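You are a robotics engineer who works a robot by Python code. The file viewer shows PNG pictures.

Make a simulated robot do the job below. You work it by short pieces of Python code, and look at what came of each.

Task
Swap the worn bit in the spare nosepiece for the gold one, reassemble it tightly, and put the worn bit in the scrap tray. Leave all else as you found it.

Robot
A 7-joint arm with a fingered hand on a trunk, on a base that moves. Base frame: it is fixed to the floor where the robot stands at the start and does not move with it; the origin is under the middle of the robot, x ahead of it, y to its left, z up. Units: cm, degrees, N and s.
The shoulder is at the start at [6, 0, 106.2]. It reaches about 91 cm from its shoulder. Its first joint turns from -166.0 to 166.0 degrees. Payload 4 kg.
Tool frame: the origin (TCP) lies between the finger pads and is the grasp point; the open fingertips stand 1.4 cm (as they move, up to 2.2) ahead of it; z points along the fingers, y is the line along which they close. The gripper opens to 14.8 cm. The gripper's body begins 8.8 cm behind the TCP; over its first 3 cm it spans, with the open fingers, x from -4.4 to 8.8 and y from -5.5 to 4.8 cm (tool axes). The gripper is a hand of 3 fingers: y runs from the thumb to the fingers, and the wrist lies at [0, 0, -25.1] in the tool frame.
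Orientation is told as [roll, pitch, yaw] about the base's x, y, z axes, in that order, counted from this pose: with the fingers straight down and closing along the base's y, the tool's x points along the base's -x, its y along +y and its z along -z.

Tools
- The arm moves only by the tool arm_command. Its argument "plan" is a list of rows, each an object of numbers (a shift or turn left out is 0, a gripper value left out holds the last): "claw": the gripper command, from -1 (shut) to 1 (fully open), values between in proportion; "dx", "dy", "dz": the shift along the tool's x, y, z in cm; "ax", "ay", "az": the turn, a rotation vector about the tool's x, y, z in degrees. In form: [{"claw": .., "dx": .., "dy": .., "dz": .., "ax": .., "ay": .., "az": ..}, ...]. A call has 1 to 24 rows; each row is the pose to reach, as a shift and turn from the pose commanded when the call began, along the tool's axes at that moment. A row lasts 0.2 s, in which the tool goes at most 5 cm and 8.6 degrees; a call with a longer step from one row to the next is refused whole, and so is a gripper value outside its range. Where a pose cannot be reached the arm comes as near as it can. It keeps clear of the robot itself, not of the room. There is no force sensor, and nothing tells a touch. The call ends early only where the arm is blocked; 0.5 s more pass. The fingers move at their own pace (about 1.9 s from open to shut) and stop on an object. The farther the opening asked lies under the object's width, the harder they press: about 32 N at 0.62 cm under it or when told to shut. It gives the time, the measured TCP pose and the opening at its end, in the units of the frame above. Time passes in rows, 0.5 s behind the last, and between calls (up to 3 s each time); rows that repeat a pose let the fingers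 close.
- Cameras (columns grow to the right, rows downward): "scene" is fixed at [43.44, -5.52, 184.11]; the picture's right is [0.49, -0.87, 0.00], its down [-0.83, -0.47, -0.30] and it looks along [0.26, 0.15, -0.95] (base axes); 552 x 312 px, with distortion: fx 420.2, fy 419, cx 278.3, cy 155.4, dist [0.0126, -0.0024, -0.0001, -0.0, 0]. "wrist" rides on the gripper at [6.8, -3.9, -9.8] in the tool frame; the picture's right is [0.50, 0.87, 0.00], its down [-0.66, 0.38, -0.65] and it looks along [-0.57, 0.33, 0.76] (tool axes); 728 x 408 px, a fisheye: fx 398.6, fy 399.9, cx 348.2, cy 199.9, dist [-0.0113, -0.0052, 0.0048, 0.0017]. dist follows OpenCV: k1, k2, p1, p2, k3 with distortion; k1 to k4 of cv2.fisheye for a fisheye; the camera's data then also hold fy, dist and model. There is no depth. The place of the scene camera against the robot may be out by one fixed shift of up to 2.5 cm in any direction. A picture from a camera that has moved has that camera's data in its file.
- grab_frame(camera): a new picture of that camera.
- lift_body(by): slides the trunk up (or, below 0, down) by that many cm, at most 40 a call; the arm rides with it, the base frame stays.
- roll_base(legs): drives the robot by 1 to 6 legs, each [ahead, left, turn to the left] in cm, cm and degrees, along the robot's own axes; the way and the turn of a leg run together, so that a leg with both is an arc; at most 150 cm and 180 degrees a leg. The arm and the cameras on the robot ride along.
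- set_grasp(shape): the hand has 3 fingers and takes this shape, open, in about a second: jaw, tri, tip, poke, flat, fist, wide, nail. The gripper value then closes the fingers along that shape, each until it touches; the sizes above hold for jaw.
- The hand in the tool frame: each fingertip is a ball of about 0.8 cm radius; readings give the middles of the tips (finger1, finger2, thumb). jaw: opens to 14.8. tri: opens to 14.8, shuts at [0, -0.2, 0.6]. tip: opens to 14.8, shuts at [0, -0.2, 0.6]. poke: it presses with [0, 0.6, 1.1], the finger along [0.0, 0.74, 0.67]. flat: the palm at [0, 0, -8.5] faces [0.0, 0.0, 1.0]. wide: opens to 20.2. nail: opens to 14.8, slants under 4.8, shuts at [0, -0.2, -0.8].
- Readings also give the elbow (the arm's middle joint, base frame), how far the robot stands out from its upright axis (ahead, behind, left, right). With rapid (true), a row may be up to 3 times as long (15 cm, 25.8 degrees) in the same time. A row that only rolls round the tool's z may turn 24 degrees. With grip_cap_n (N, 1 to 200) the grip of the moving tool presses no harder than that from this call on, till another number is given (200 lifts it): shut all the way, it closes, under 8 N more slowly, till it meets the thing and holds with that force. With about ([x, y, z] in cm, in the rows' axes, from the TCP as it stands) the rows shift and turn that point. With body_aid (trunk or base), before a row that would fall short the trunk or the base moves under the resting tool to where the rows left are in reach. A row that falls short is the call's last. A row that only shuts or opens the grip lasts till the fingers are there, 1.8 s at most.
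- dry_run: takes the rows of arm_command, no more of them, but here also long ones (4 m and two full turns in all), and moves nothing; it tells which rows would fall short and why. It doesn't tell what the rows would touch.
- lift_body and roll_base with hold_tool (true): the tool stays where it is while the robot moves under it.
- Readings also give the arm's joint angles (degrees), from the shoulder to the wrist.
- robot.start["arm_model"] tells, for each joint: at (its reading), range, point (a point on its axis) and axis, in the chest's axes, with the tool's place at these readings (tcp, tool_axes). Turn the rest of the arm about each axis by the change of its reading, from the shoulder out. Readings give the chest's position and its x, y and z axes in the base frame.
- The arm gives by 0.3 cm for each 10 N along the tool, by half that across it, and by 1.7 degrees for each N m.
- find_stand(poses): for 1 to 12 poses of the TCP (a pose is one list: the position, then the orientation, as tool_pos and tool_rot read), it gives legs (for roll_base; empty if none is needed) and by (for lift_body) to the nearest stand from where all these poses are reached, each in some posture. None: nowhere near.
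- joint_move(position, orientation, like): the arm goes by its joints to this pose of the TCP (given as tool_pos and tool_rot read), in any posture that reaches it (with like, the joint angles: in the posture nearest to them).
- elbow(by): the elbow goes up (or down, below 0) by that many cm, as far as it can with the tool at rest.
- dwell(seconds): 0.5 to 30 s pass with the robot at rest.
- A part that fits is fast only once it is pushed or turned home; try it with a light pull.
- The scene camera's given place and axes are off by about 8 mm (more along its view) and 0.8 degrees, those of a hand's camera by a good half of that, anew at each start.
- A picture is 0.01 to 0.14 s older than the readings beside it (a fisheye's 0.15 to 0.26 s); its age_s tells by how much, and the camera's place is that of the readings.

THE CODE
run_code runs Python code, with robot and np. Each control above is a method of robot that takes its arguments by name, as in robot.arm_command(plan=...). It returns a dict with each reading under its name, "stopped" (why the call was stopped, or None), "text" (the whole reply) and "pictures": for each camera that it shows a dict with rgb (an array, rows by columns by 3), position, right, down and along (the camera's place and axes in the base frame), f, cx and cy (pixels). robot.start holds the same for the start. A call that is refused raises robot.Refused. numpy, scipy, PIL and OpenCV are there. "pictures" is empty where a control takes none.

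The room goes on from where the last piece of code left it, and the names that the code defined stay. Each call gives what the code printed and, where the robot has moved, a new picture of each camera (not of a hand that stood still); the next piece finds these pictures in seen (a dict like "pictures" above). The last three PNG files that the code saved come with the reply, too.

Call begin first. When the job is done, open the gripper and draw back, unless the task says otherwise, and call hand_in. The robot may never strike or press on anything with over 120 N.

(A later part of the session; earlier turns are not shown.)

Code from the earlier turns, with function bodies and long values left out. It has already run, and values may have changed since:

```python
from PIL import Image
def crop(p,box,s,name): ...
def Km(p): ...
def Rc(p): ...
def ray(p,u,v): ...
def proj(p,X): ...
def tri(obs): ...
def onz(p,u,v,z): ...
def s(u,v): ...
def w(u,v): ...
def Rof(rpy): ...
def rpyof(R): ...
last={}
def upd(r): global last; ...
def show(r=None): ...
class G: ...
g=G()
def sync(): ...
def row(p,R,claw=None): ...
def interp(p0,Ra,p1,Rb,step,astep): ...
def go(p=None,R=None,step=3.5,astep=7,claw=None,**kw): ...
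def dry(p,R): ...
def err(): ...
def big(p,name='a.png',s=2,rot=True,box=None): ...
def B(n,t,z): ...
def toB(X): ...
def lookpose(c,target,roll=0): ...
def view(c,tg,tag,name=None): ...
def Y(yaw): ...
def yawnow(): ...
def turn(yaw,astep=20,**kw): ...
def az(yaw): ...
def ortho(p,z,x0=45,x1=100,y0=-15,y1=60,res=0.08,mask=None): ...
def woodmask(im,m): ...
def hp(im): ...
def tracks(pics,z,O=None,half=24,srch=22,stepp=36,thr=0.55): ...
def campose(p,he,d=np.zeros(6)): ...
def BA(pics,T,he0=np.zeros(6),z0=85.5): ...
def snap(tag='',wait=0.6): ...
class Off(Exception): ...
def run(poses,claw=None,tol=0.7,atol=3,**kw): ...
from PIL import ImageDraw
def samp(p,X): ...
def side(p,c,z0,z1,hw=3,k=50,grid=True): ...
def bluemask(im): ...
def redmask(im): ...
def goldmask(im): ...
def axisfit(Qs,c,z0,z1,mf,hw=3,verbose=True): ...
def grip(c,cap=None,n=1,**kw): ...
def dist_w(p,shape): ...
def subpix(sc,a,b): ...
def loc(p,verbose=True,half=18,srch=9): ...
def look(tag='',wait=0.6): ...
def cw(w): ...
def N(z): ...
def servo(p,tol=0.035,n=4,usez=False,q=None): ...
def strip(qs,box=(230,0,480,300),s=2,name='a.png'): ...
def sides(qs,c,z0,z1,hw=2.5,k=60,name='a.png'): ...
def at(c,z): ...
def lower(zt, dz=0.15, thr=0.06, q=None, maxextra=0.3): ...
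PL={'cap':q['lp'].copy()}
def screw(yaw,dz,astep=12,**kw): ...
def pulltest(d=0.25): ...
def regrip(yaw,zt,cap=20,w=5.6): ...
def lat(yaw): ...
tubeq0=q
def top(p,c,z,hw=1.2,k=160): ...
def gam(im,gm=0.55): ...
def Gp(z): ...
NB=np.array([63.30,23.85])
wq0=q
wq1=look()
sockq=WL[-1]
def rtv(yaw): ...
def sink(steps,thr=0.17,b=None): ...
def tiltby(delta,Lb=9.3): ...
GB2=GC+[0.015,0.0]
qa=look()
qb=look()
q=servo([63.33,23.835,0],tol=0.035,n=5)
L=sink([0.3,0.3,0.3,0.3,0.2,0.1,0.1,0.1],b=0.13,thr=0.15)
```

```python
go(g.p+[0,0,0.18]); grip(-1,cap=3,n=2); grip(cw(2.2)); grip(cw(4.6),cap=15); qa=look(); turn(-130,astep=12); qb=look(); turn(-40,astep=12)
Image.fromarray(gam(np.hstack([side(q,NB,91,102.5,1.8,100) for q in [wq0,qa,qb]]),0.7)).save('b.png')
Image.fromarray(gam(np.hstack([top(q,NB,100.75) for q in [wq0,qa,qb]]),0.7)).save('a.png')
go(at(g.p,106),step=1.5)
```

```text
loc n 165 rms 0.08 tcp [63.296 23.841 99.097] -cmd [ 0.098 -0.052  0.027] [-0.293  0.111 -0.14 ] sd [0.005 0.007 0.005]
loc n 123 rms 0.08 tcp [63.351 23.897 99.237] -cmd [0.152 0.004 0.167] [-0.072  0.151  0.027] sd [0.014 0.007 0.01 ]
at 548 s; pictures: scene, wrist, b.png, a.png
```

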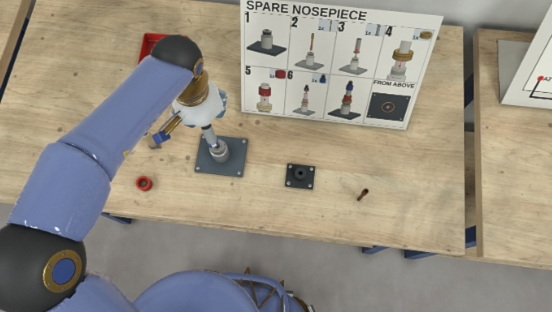

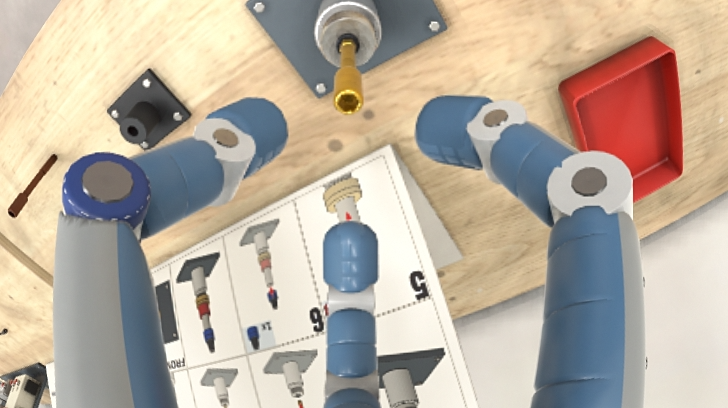

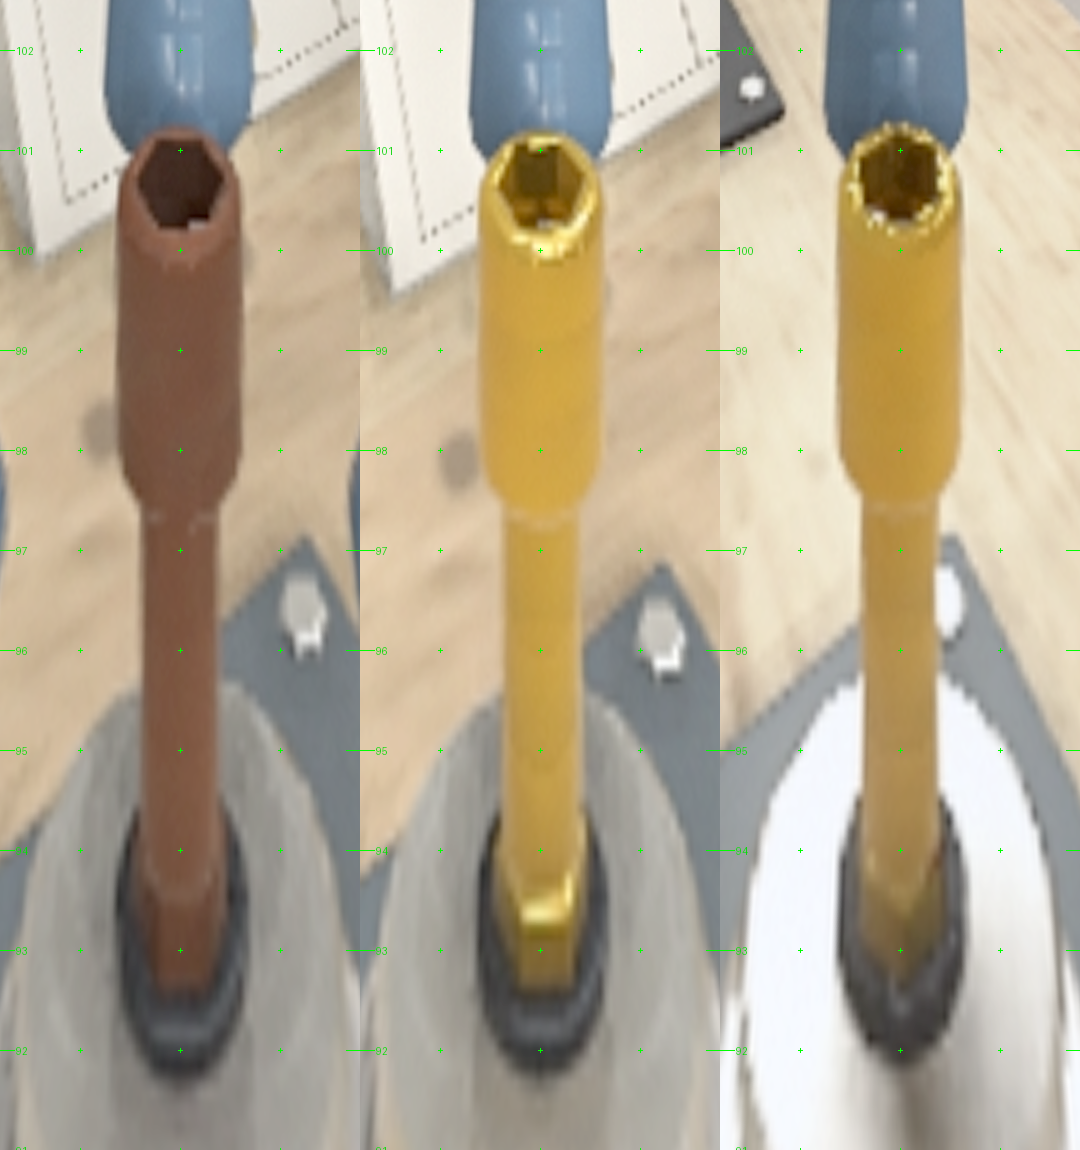

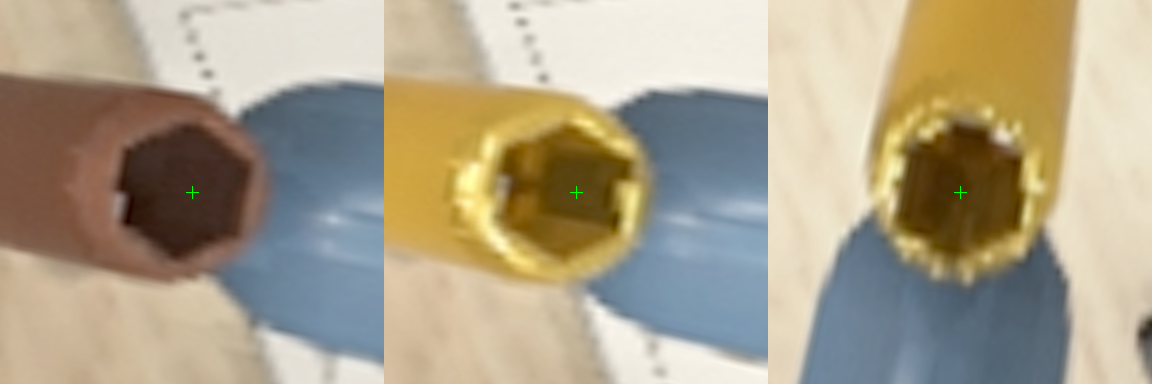

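```python
TC=PL['tube'][:2].copy()
go(at(TC,106)+[-0.15,0.1,0]); go(at(g.p,96.5),step=2); qa=look(); turn(-130,astep=12); qb=look(); turn(-40,astep=12)
Image.fromarray(gam(np.hstack([top(q,TC,93.2,hw=1.5) for q in [qa,qb]]),0.8)).save('a.png')
Image.fromarray(gam(np.hstack([side(q,TC,83,95,2,90) for q in [qa,qb]]),0.8)).save('b.png')
```

```text
loc n 196 rms 0.09 tcp [58.039 40.503 96.605] -cmd [ 0.183 -0.058  0.105] [-0.139  0.    -0.025] sd [0.003 0.006 0.004]
loc n 134 rms 0.12 tcp [58.046 40.552 96.562] -cmd [ 0.19  -0.01   0.062] [-0.097  0.106 -0.258] sd [0.008 0.004 0.006]
at 556 s; pictures: scene, wrist, a.png, b.png
```

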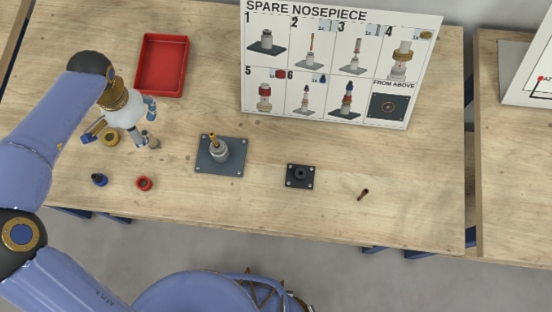

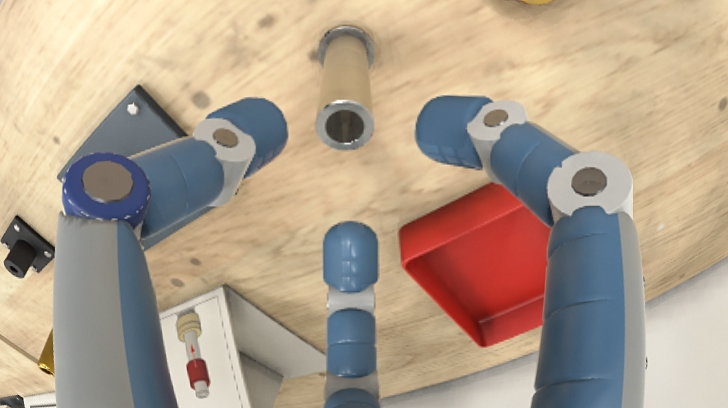

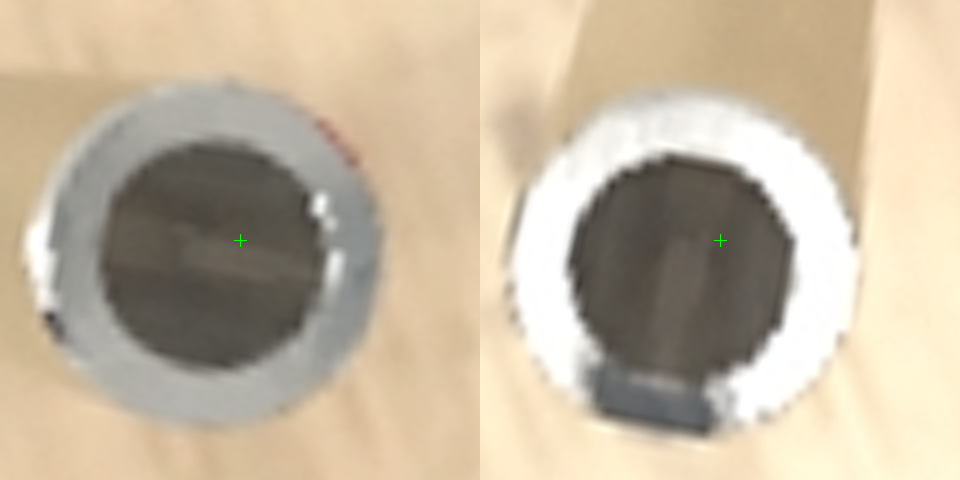

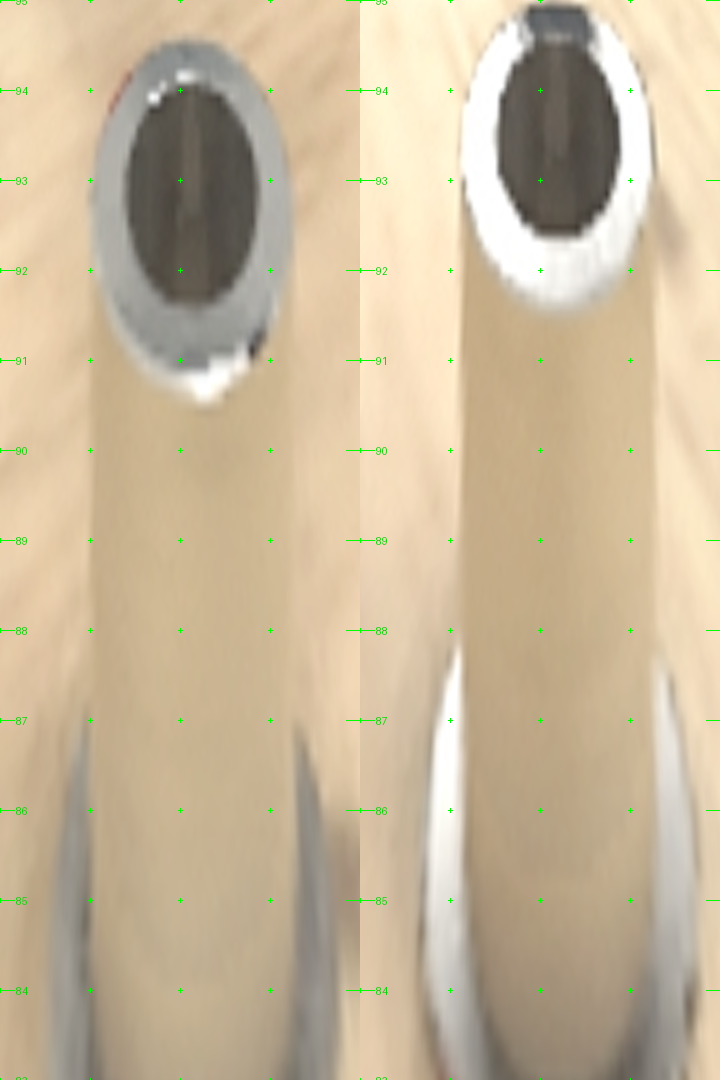

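```python
TC=TC+[-0.231,-0.101]
go(at(TC,96.5)+[-0.16,0.05,0]); go(at(g.p,88.6),step=1.5); q=servo(at(TC,88.7),tol=0.04,n=5); tq0=q
grip(cw(2.8)); grip(-1,cap=15); tq1=look(); print(last['width'],last['fingertips'])
go(g.p+[0,0,1.0],step=0.25); go(at(g.p,107.5),step=1.5); go(at(NB,107.5)+[-0.12,0.06,0],step=1.5); tq2=look()
def overlay(q,c,circs,box=(280,30,420,350),s=4):
    im=Image.fromarray(gam(q['rgb'],0.8)).crop(box); im=im.resize((im.width*s,im.height*s),Image.LANCZOS); D=ImageDraw.Draw(im)
    for cc,z,r,col in circs:
        cc=c if cc is None else cc; t=np.linspace(0,2*np.pi,73); uv=proj(q,np.stack([cc[0]+r*np.cos(t),cc[1]+r*np.sin(t),0*t+z],1))
        uv=(uv+.5-box[:2])*s
        for u in uv[::2]: D.ellipse([u[0]-1,u[1]-1,u[0]+1,u[1]+1],fill=col)
    return np.array(im.rotate(180))
hT=tq1['lp'][2]-85
def tubeov(q,c=None,extra=[]):
    zb=q['lp'][2]-hT; c=q['lp'] if c is None else c
    return overlay(q,c,[(None,zb+8.27,0.7,(0,255,0)),(None,zb+8.2,1.1,(0,255,0)),(None,zb+0.05,1.53,(255,0,0))]+extra)
Image.fromarray(np.hstack([tubeov(tq0,TC)[:, :],tubeov(tq1),tubeov(tq2,extra=[(NB,100.72,0.6,(0,0,255))])])).save('a.png')
```

```text
loc n 87 rms 0.10 tcp [57.8   40.303 88.633] -cmd [ 0.185 -0.107  0.033] [-0.16   0.017 -0.043] sd [0.004 0.006 0.006]
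loc n 92 rms 0.13 tcp [57.742 40.417 88.612] -cmd [ 0.151 -0.051  0.012] [-0.183  0.031 -0.063] sd [0.004 0.006 0.006]
loc n 90 rms 0.13 tcp [57.834 40.482 88.583] -cmd [ 0.21   0.07  -0.017] [-0.181  0.033 -0.064] sd [0.004 0.006 0.006]
loc n 88 rms 0.09 tcp [57.801 40.349 88.649] -cmd [0.236 0.059 0.049] [-0.165  0.026 -0.042] sd [0.004 0.006 0.006]
loc n 108 rms 0.13 tcp [57.789 40.37  88.609] -cmd [0.224 0.08  0.009] [-0.203  0.038 -0.086] sd [0.003 0.004 0.005]
2.18 [[1.33, 0.71, 0.41], [-1.23, 0.75, 0.36], [-0.02, -1.5, 0.51]]
loc n 183 rms 0.06 tcp [ 63.294  23.9   107.614] -cmd [ 0.114 -0.01   0.114] [-0.147 -0.016 -0.082] sd [0.012 0.008 0.006]
at 573 s; pictures: scene, wrist, a.png
```

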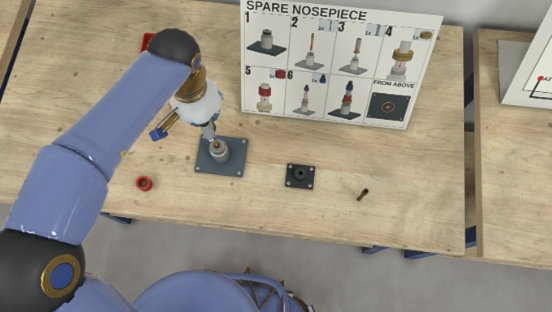

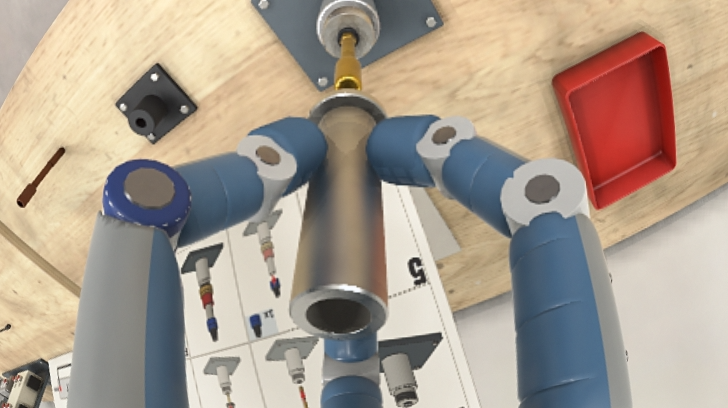

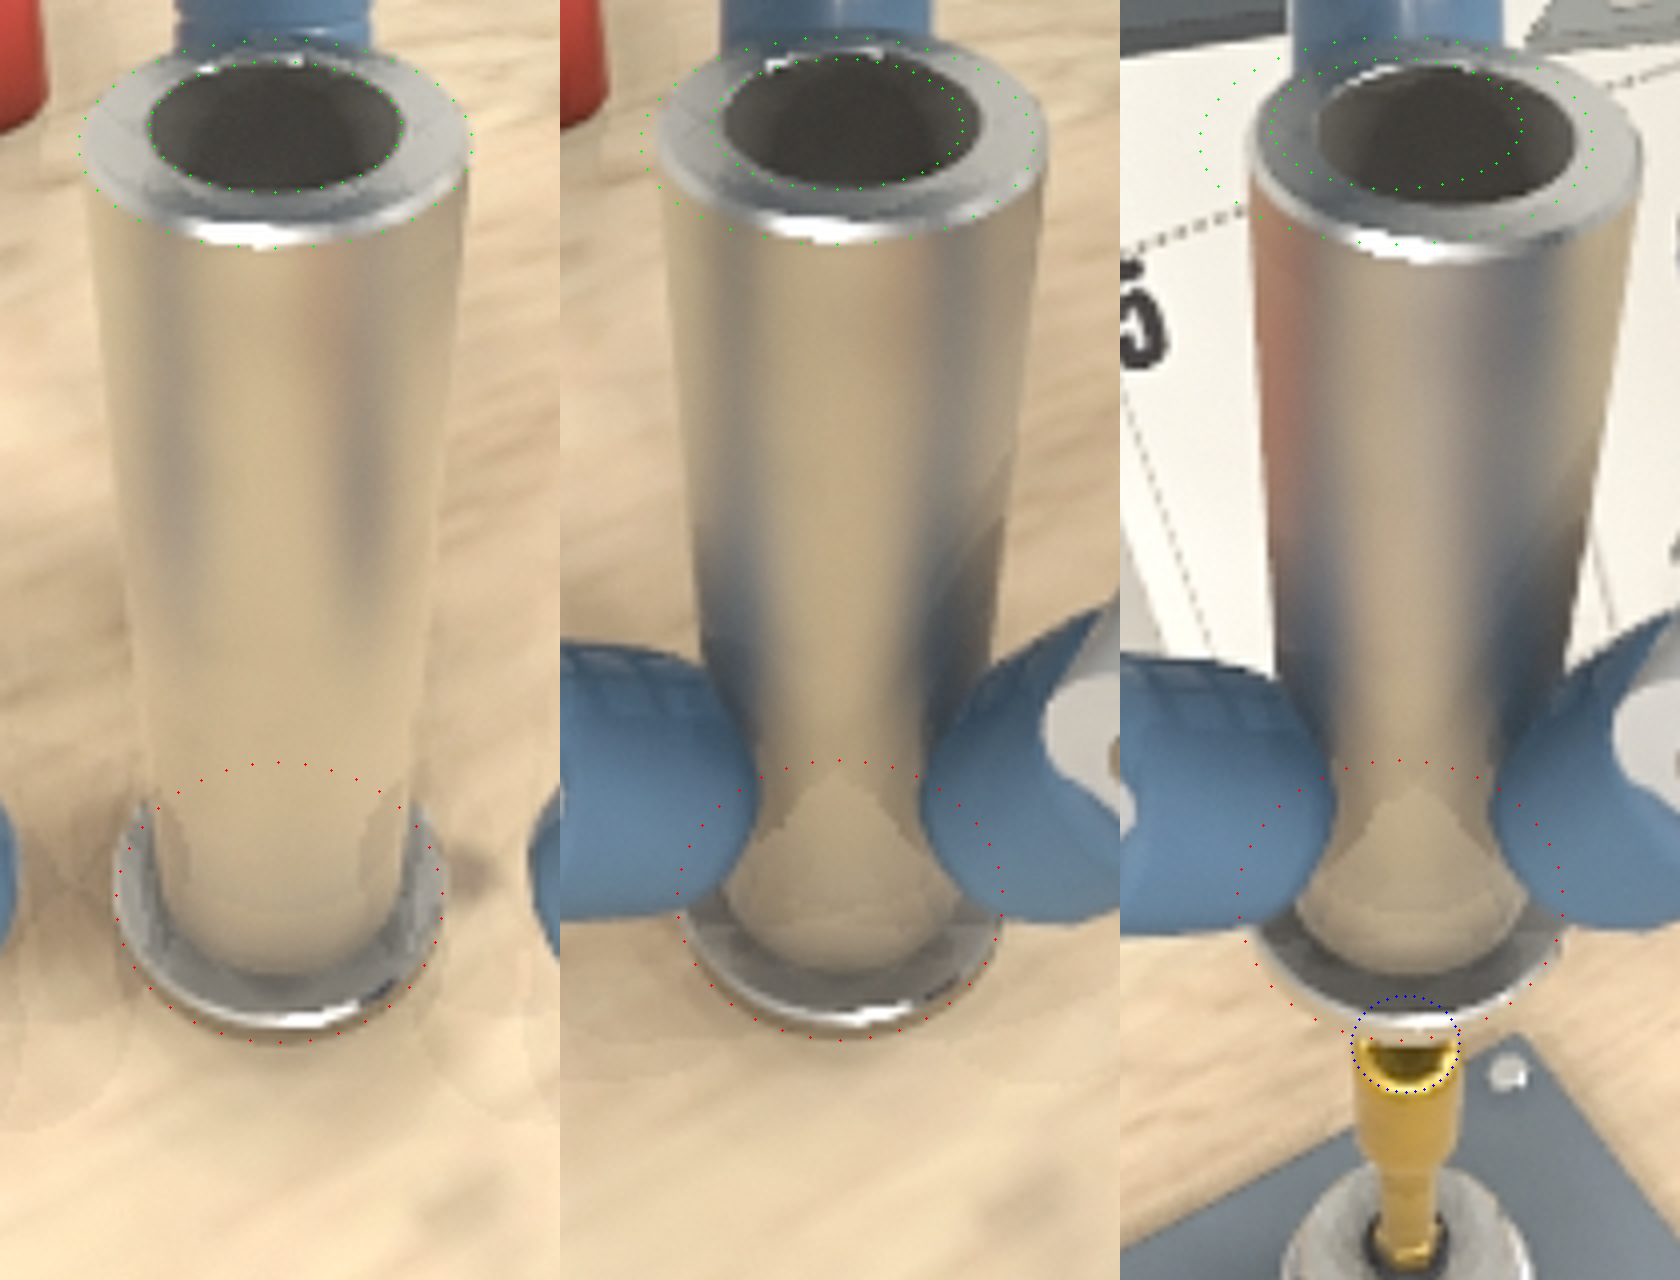

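```python
rt_,az_=rtv(-40),az(-40)
go(R=tiltby(0.21*rt_-0.13*az_,8.2))
tg=at(NB,0)-0.16*rt_+0.06*az_
go(g.p+at(tg-tq2['lp'],104.75-tq2['lp'][2]),step=0.6); q=servo(tg,tol=0.035,n=4)
Image.fromarray(np.hstack([tubeov(q,NB)])).save('a.png')
```

```text
loc n 164 rms 0.06 tcp [ 63.413  23.975 104.756] -cmd [ 0.141 -0.032  0.121] [-0.064 -0.102 -0.092] sd [0.01  0.008 0.006]
at 576 s; pictures: scene, wrist, a.png
```

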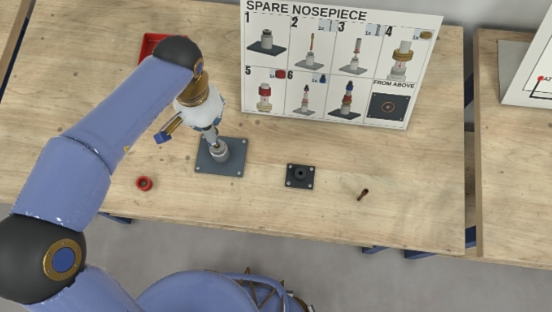

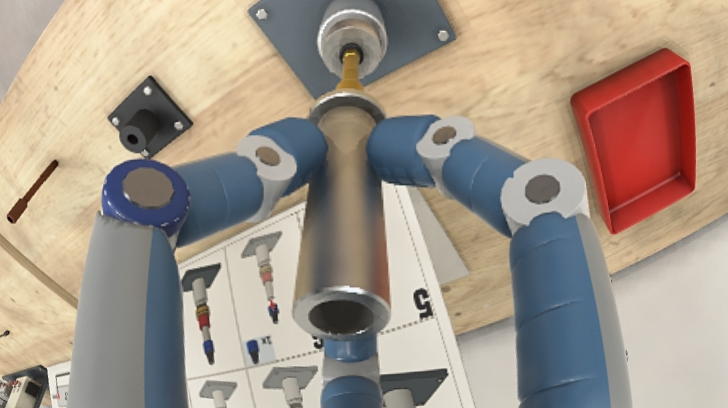

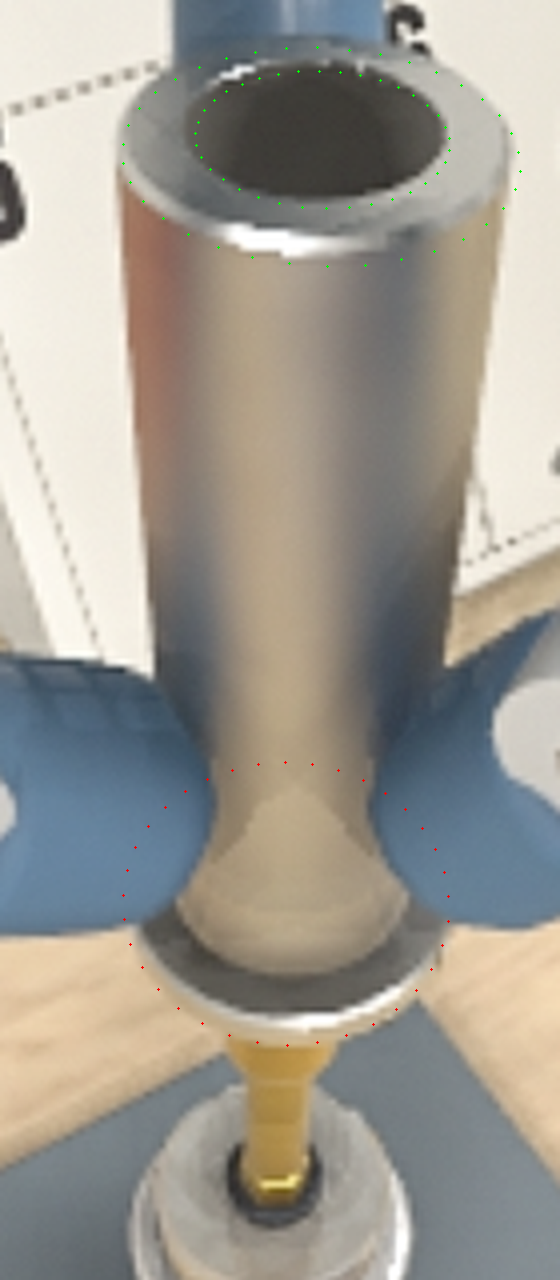

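```python
L=sink([0.25,0.2,0.2,0.3,0.5,0.8,1.0],b=0.12,thr=0.13)
Image.fromarray(np.hstack([tubeov(q,NB) for q in L[-2:]])).save('a.png')
```

```text
loc n 164 rms 0.06 tcp [ 63.346  23.955 104.458] -cmd [ 0.073 -0.052  0.073] [-0.045 -0.099 -0.078] sd [0.009 0.008 0.006]
loc n 159 rms 0.05 tcp [ 63.381  24.    104.323] -cmd [ 0.109 -0.007  0.138] [-0.045 -0.093 -0.082] sd [0.009 0.009 0.006]
loc n 157 rms 0.06 tcp [ 63.391  24.03  104.11 ] -cmd [0.118 0.022 0.125] [-0.051 -0.092 -0.08 ] sd [0.009 0.008 0.006]
loc n 156 rms 0.06 tcp [ 63.394  23.948 103.803] -cmd [ 0.122 -0.059  0.118] [-0.054 -0.091 -0.072] sd [0.009 0.008 0.006]
loc n 116 rms 0.05 tcp [ 63.445  23.96  103.351] -cmd [ 0.172 -0.047  0.165] [-0.041 -0.082 -0.072] sd [0.01  0.011 0.008]
loc n 163 rms 0.06 tcp [ 63.446  23.961 102.537] -cmd [ 0.174 -0.046  0.151] [-0.043 -0.094 -0.073] sd [0.008 0.008 0.005]
loc n 156 rms 0.06 tcp [ 63.523  23.968 101.506] -cmd [ 0.251 -0.039  0.12 ] [-0.038 -0.085 -0.072] sd [0.007 0.007 0.005]
at 586 s; pictures: scene, wrist, a.png
```

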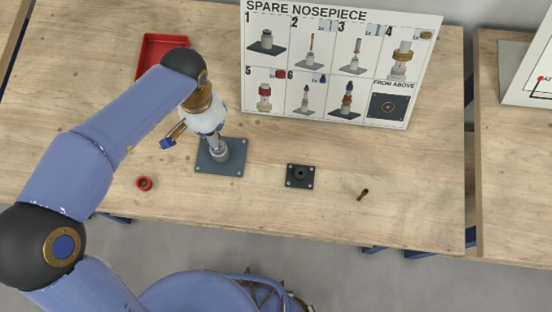

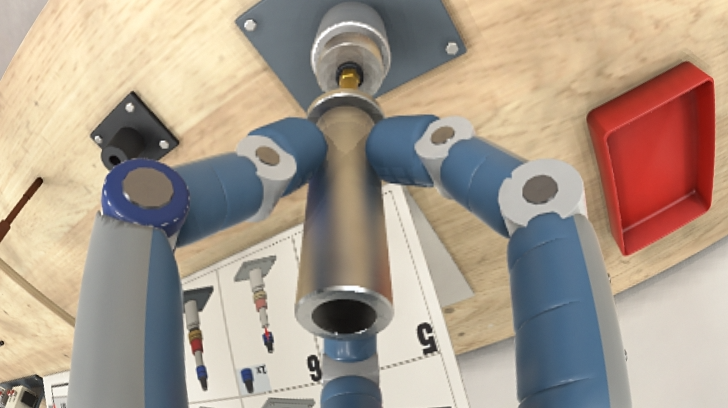

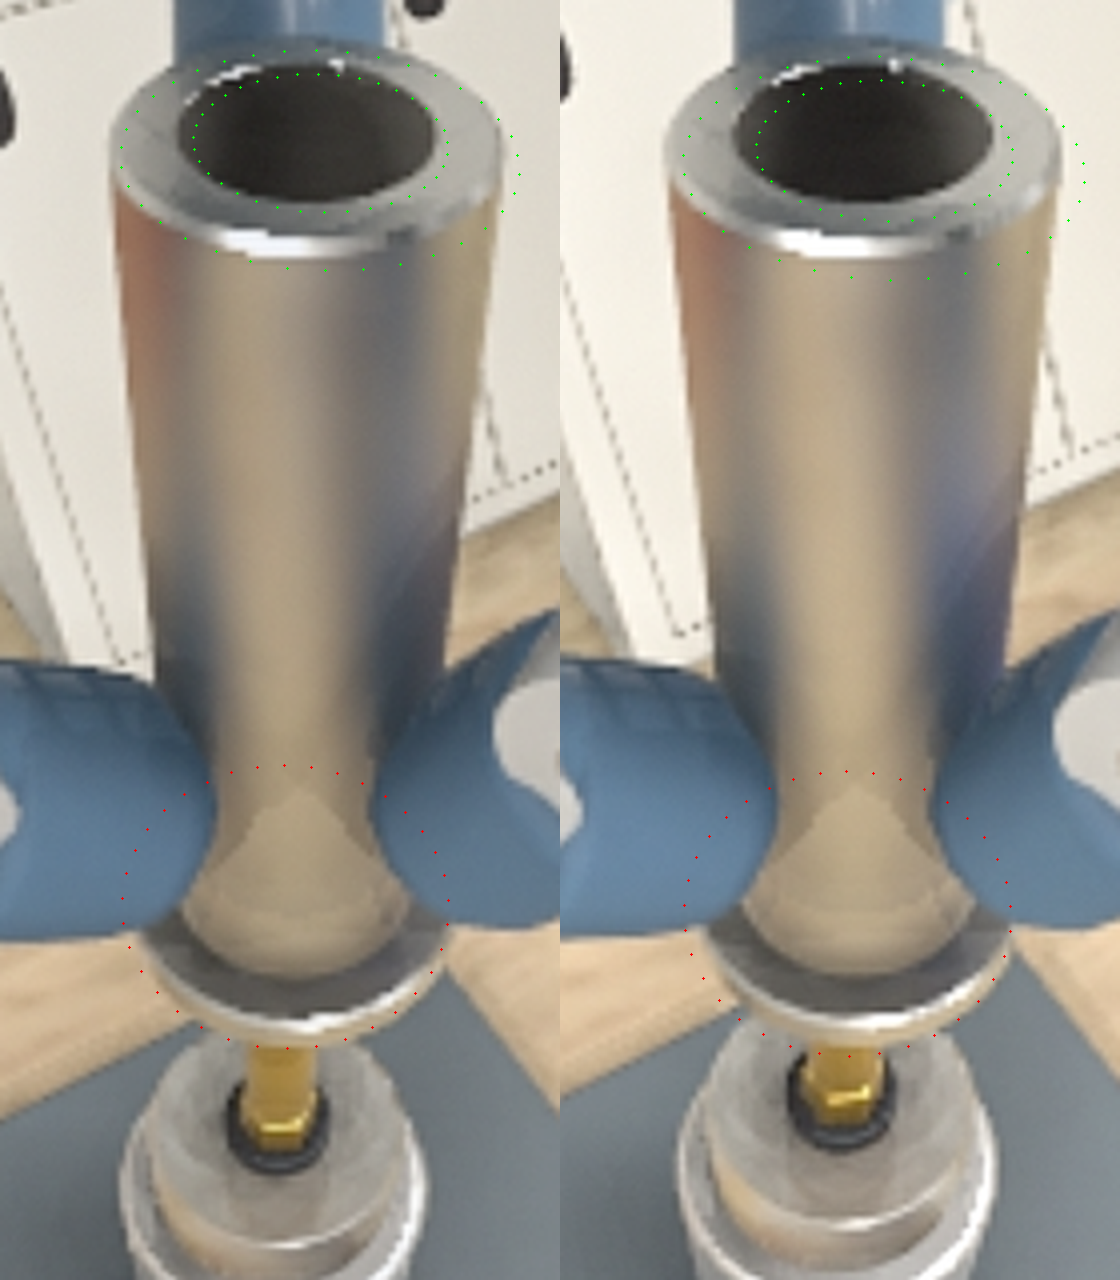

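```python
go(g.p-0.13*az_+[0,0,-0.5],step=0.2)
L=sink([1.0,1.0,1.0,0.5],b=0.12,thr=0.13)
Image.fromarray(np.hstack([tubeov(q,NB+[-0.02,-0.01]) for q in L[-2:]])).save('a.png')
```

```text
loc n 161 rms 0.07 tcp [ 63.322  24.011 100.1  ] -cmd [ 0.178 -0.018  0.214] [-0.055 -0.09  -0.072] sd [0.006 0.007 0.004]
loc n 164 rms 0.06 tcp [63.295 23.981 98.977] -cmd [ 0.15  -0.049  0.092] [-0.059 -0.088 -0.079] sd [0.006 0.006 0.004]
loc n 162 rms 0.06 tcp [63.244 24.004 98.011] -cmd [ 0.099 -0.025  0.125] [-0.055 -0.082 -0.075] sd [0.005 0.006 0.004]
loc n 158 rms 0.07 tcp [63.214 24.001 97.491] -cmd [ 0.069 -0.029  0.105] [-0.051 -0.09  -0.064] sd [0.005 0.006 0.004]
at 594 s; pictures: scene, wrist, a.png
```

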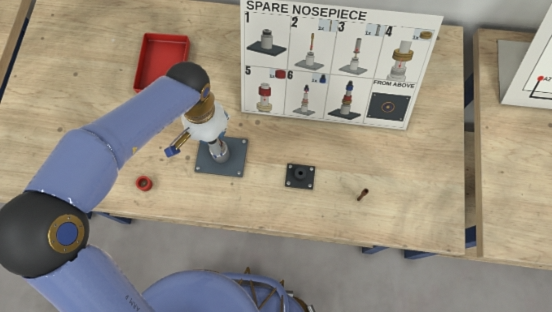

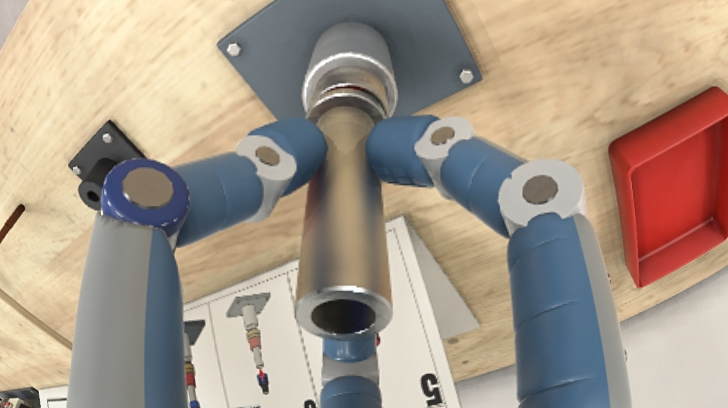

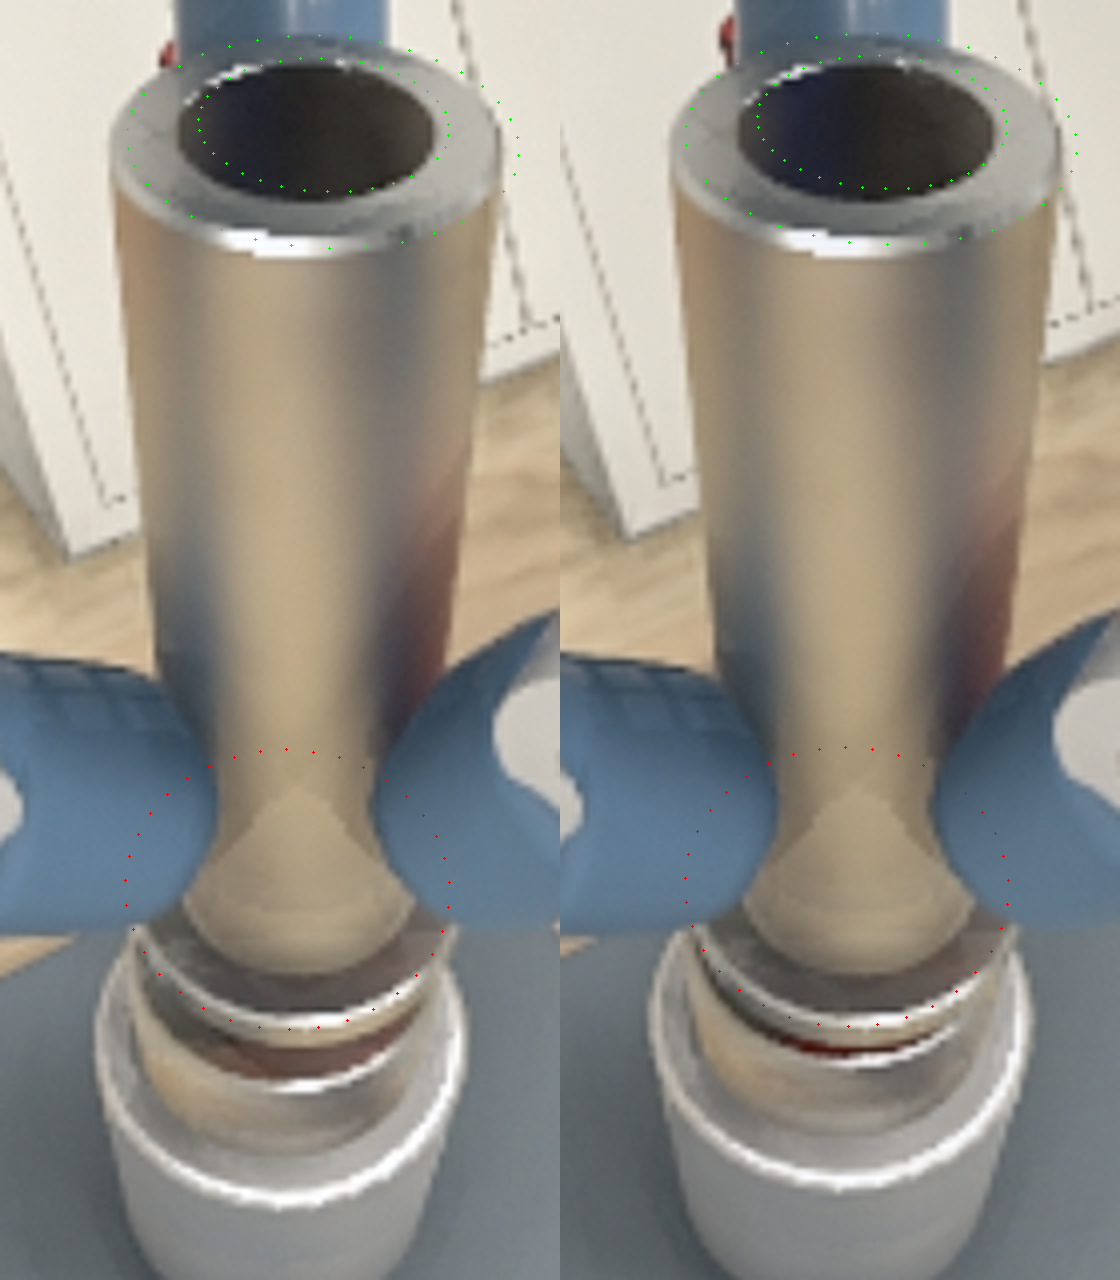

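```python
go(g.p+0.16*az_,step=0.1); q=look(); L=[q]
L+=sink([0.2,0.15,0.12,0.1,0.1,0.1],b=0.11,thr=0.13)
Image.fromarray(np.hstack([tubeov(q,NB+[-0.02,-0.01]) for q in (L[0],L[-1])])).save('a.png')
```

```text
loc n 156 rms 0.07 tcp [63.36  23.982 97.515] -cmd [ 0.058 -0.02   0.129] [-0.058 -0.084 -0.072] sd [0.005 0.006 0.004]
loc n 157 rms 0.07 tcp [63.368 24.003 97.303] -cmd [0.065 0.001 0.118] [-0.051 -0.085 -0.066] sd [0.005 0.006 0.004]
loc n 156 rms 0.07 tcp [63.377 24.02  97.126] -cmd [0.074 0.018 0.09 ] [-0.056 -0.078 -0.066] sd [0.005 0.006 0.004]
loc n 153 rms 0.07 tcp [63.434 23.957 97.012] -cmd [ 0.132 -0.045  0.097] [-0.053 -0.087 -0.071] sd [0.005 0.006 0.004]
loc n 154 rms 0.06 tcp [63.443 23.975 96.939] -cmd [ 0.14  -0.027  0.123] [-0.06  -0.087 -0.067] sd [0.005 0.006 0.004]
loc n 158 rms 0.06 tcp [63.377 23.961 96.829] -cmd [ 0.075 -0.041  0.114] [-0.037 -0.118 -0.062] sd [0.005 0.006 0.004]
loc n 159 rms 0.06 tcp [63.372 23.965 96.814] -cmd [ 0.07  -0.037  0.198] [-0.048 -0.121 -0.069] sd [0.005 0.006 0.004]
at 602 s; pictures: scene, wrist, a.png
```

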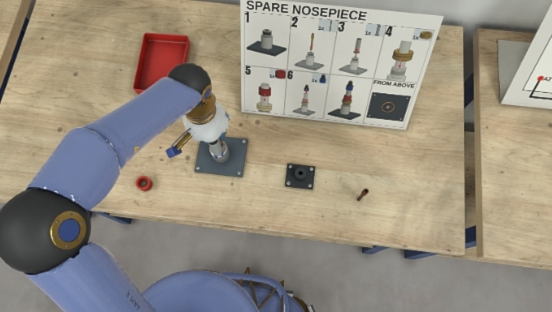

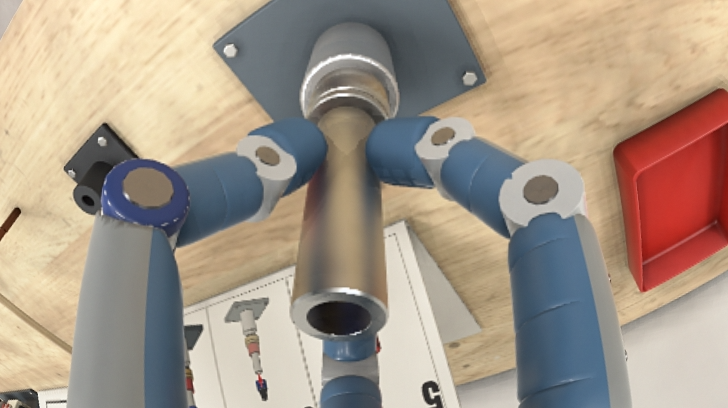

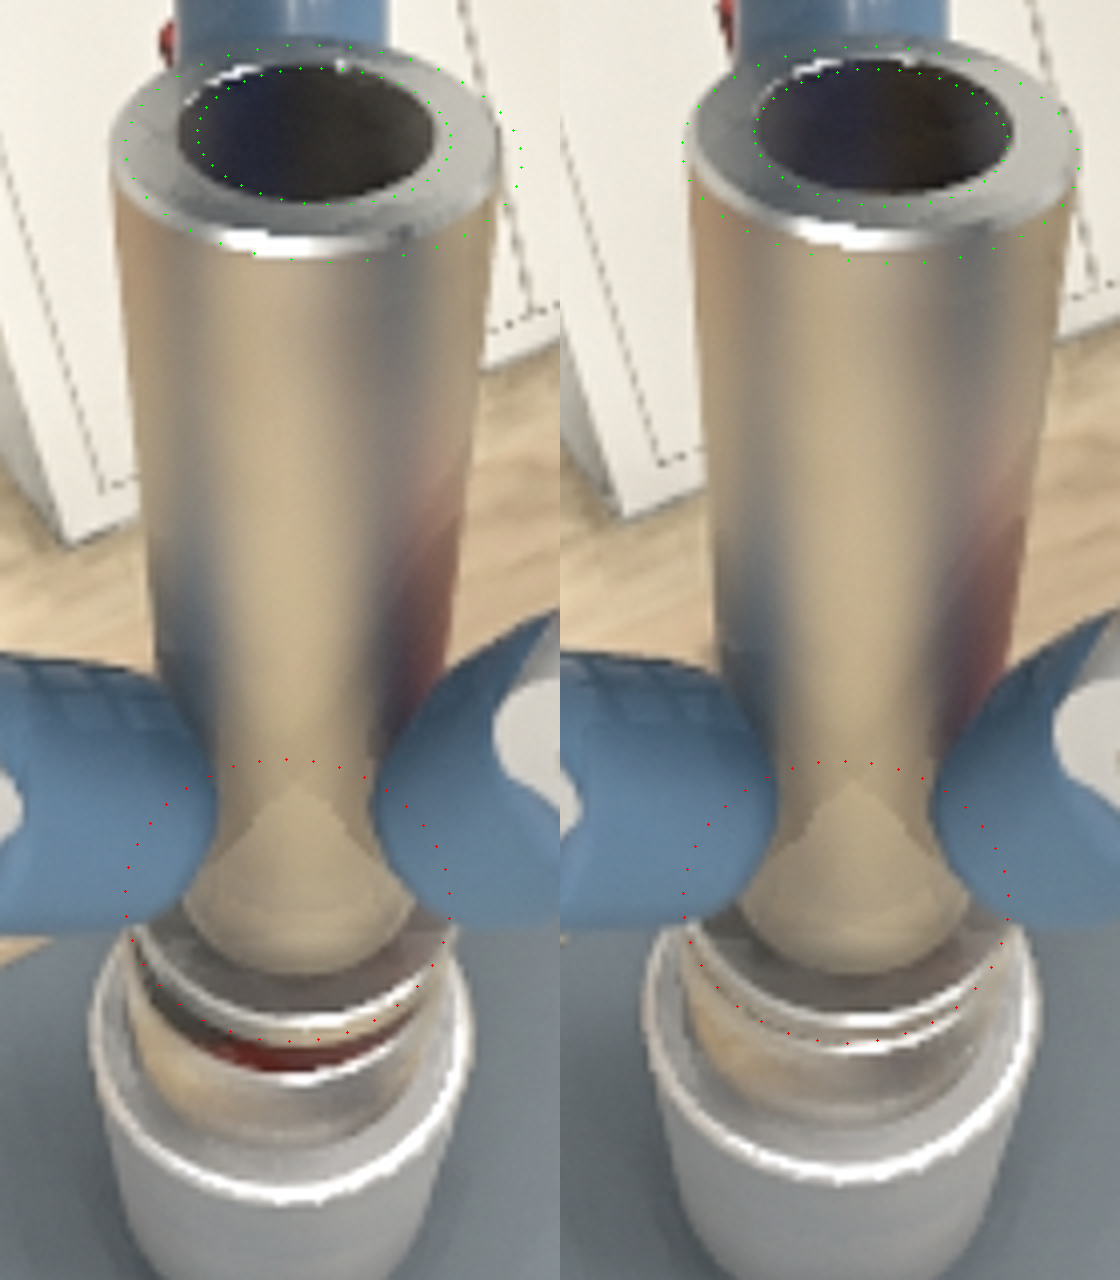

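```python
go(g.p+[0,0,0.05]); grip(-1,cap=3,n=2); grip(cw(3.0)); grip(cw(4.6),cap=15); go(g.p+[-0.06,-0.13,0.7],Y(-40),step=0.3); qa=look(); turn(-130,astep=12); qb=look(); turn(-40,astep=12)
Image.fromarray(gam(np.hstack([side(q,NB,89,103,2.2,85) for q in [tubeq0,qa,qb]]),0.8)).save('b.png')
go(at(g.p,106),step=1.5); qc=look()
Image.fromarray(gam(np.hstack([top(q,NB,101.5,hw=1.5) for q in [tubeq0,qa,qb]]),0.8)).save('a.png')
```

```text
loc n 165 rms 0.07 tcp [63.311 23.854 97.489] -cmd [ 0.069 -0.018  0.124] [-0.204  0.009 -0.094] sd [0.004 0.006 0.004]
loc n 87 rms 0.07 tcp [63.344 23.872 97.434] -cmd [0.102 0.    0.068] [ 0.056  0.139 -0.21 ] sd [0.014 0.007 0.01 ]
loc n 166 rms 0.06 tcp [ 63.236  23.845 106.205] -cmd [-0.006 -0.027  0.205] [-0.084 -0.183 -0.011] sd [0.008 0.009 0.006]
at 613 s; pictures: scene, wrist, b.png, a.png
```

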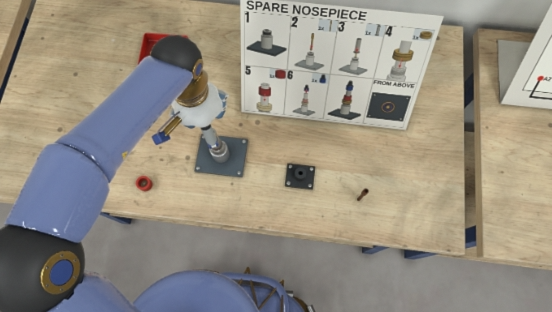

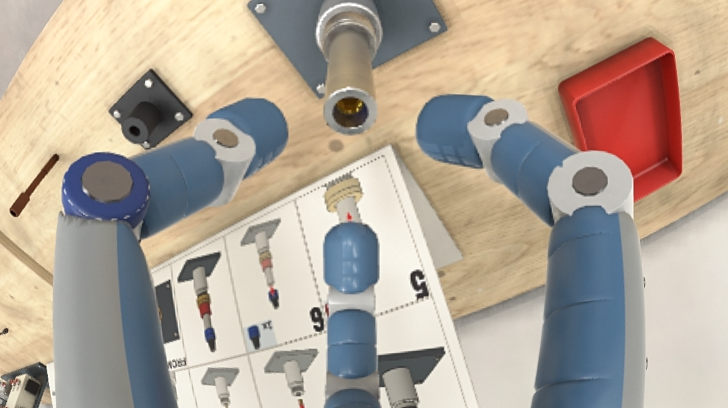

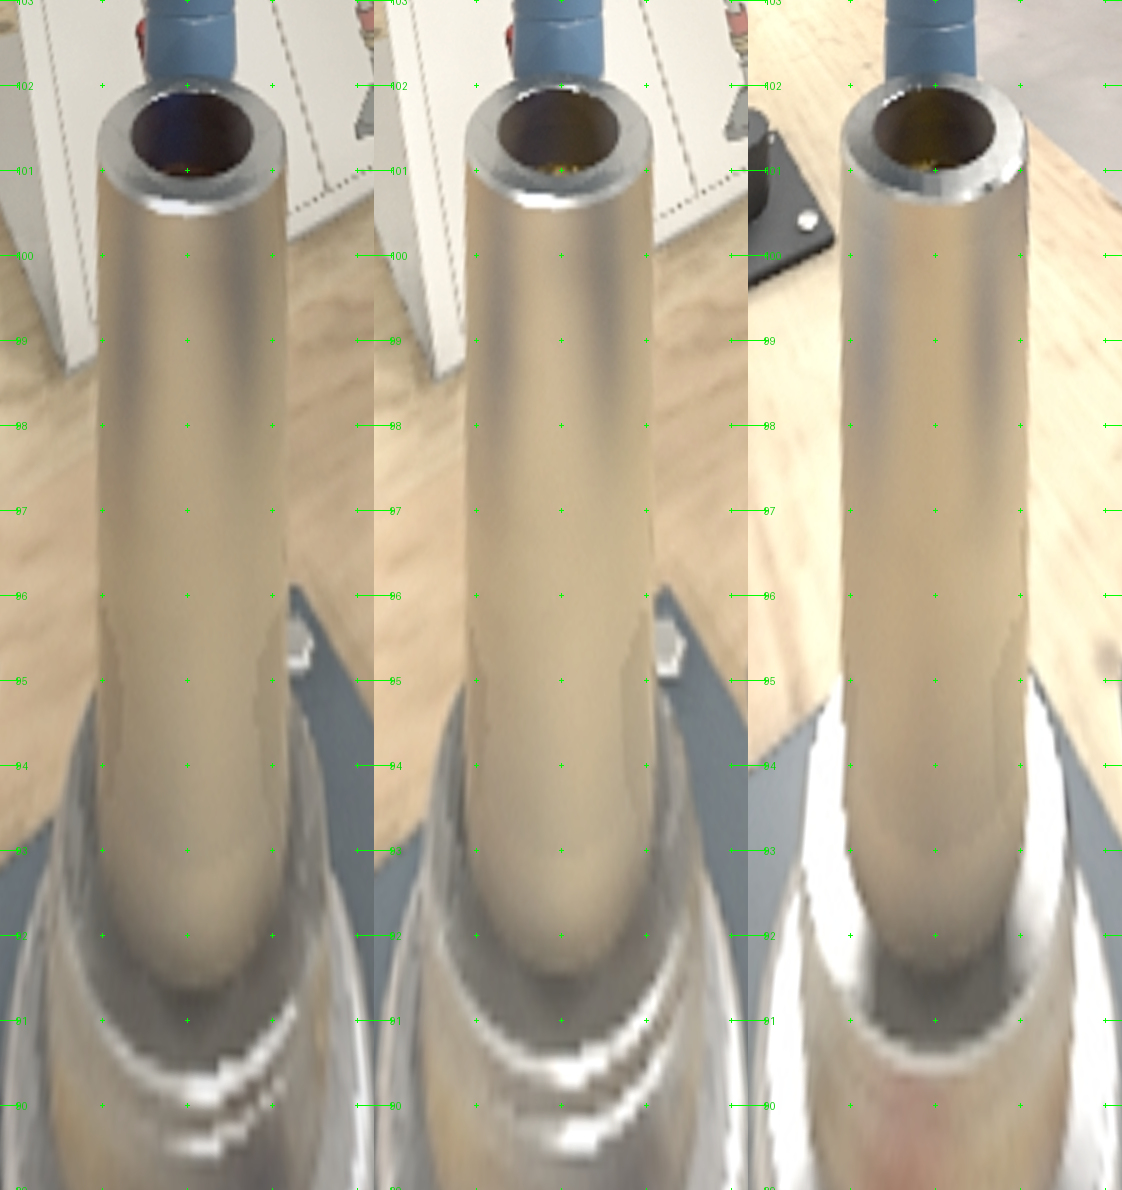

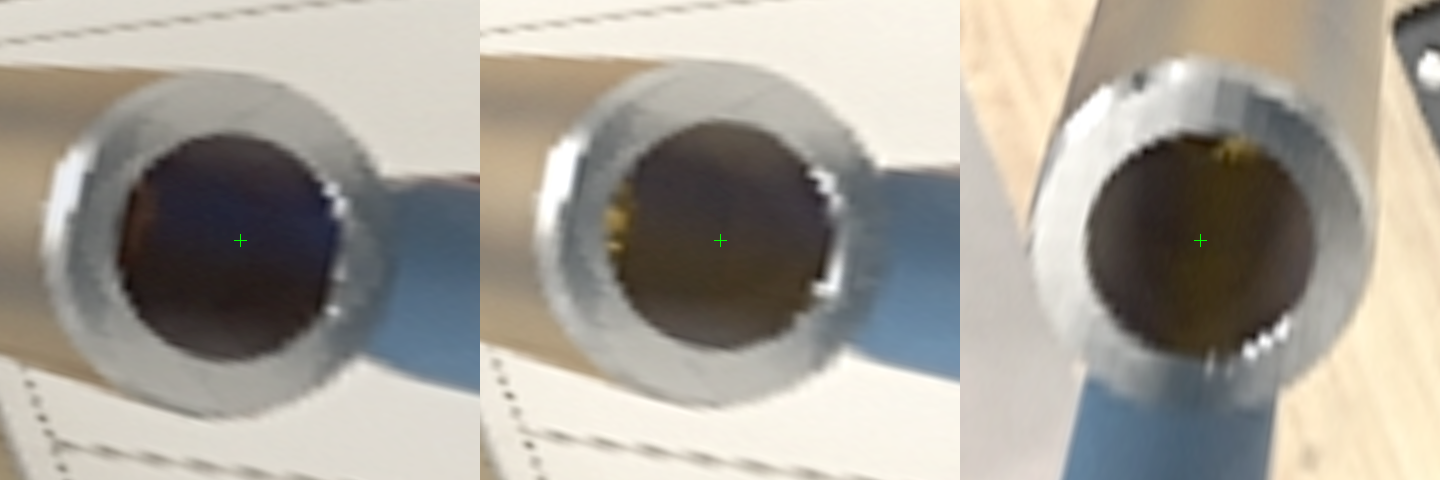

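```python
UC=PL['nut'][:2].copy()
grip(cw(6.2)); go(at(UC,106)+[-0.15,-0.03,0]); go(at(g.p,89.5),step=2); qa=look(); turn(-130,astep=12); qb=look(); turn(-40,astep=12)
Image.fromarray(gam(np.hstack([top(q,UC,86.9,hw=2.5,k=120) for q in [qa,qb]]),0.9)).save('a.png')
```

```text
loc n 112 rms 0.08 tcp [53.794 50.711 89.502] -cmd [0.199 0.026 0.002] [-0.061  0.067 -0.006] sd [0.005 0.006 0.006]
loc n 81 rms 0.13 tcp [53.769 50.667 89.504] -cmd [ 0.175 -0.018  0.004] [ 0.14   0.155 -0.203] sd [0.007 0.006 0.008]
at 624 s; pictures: scene, wrist, a.png
```

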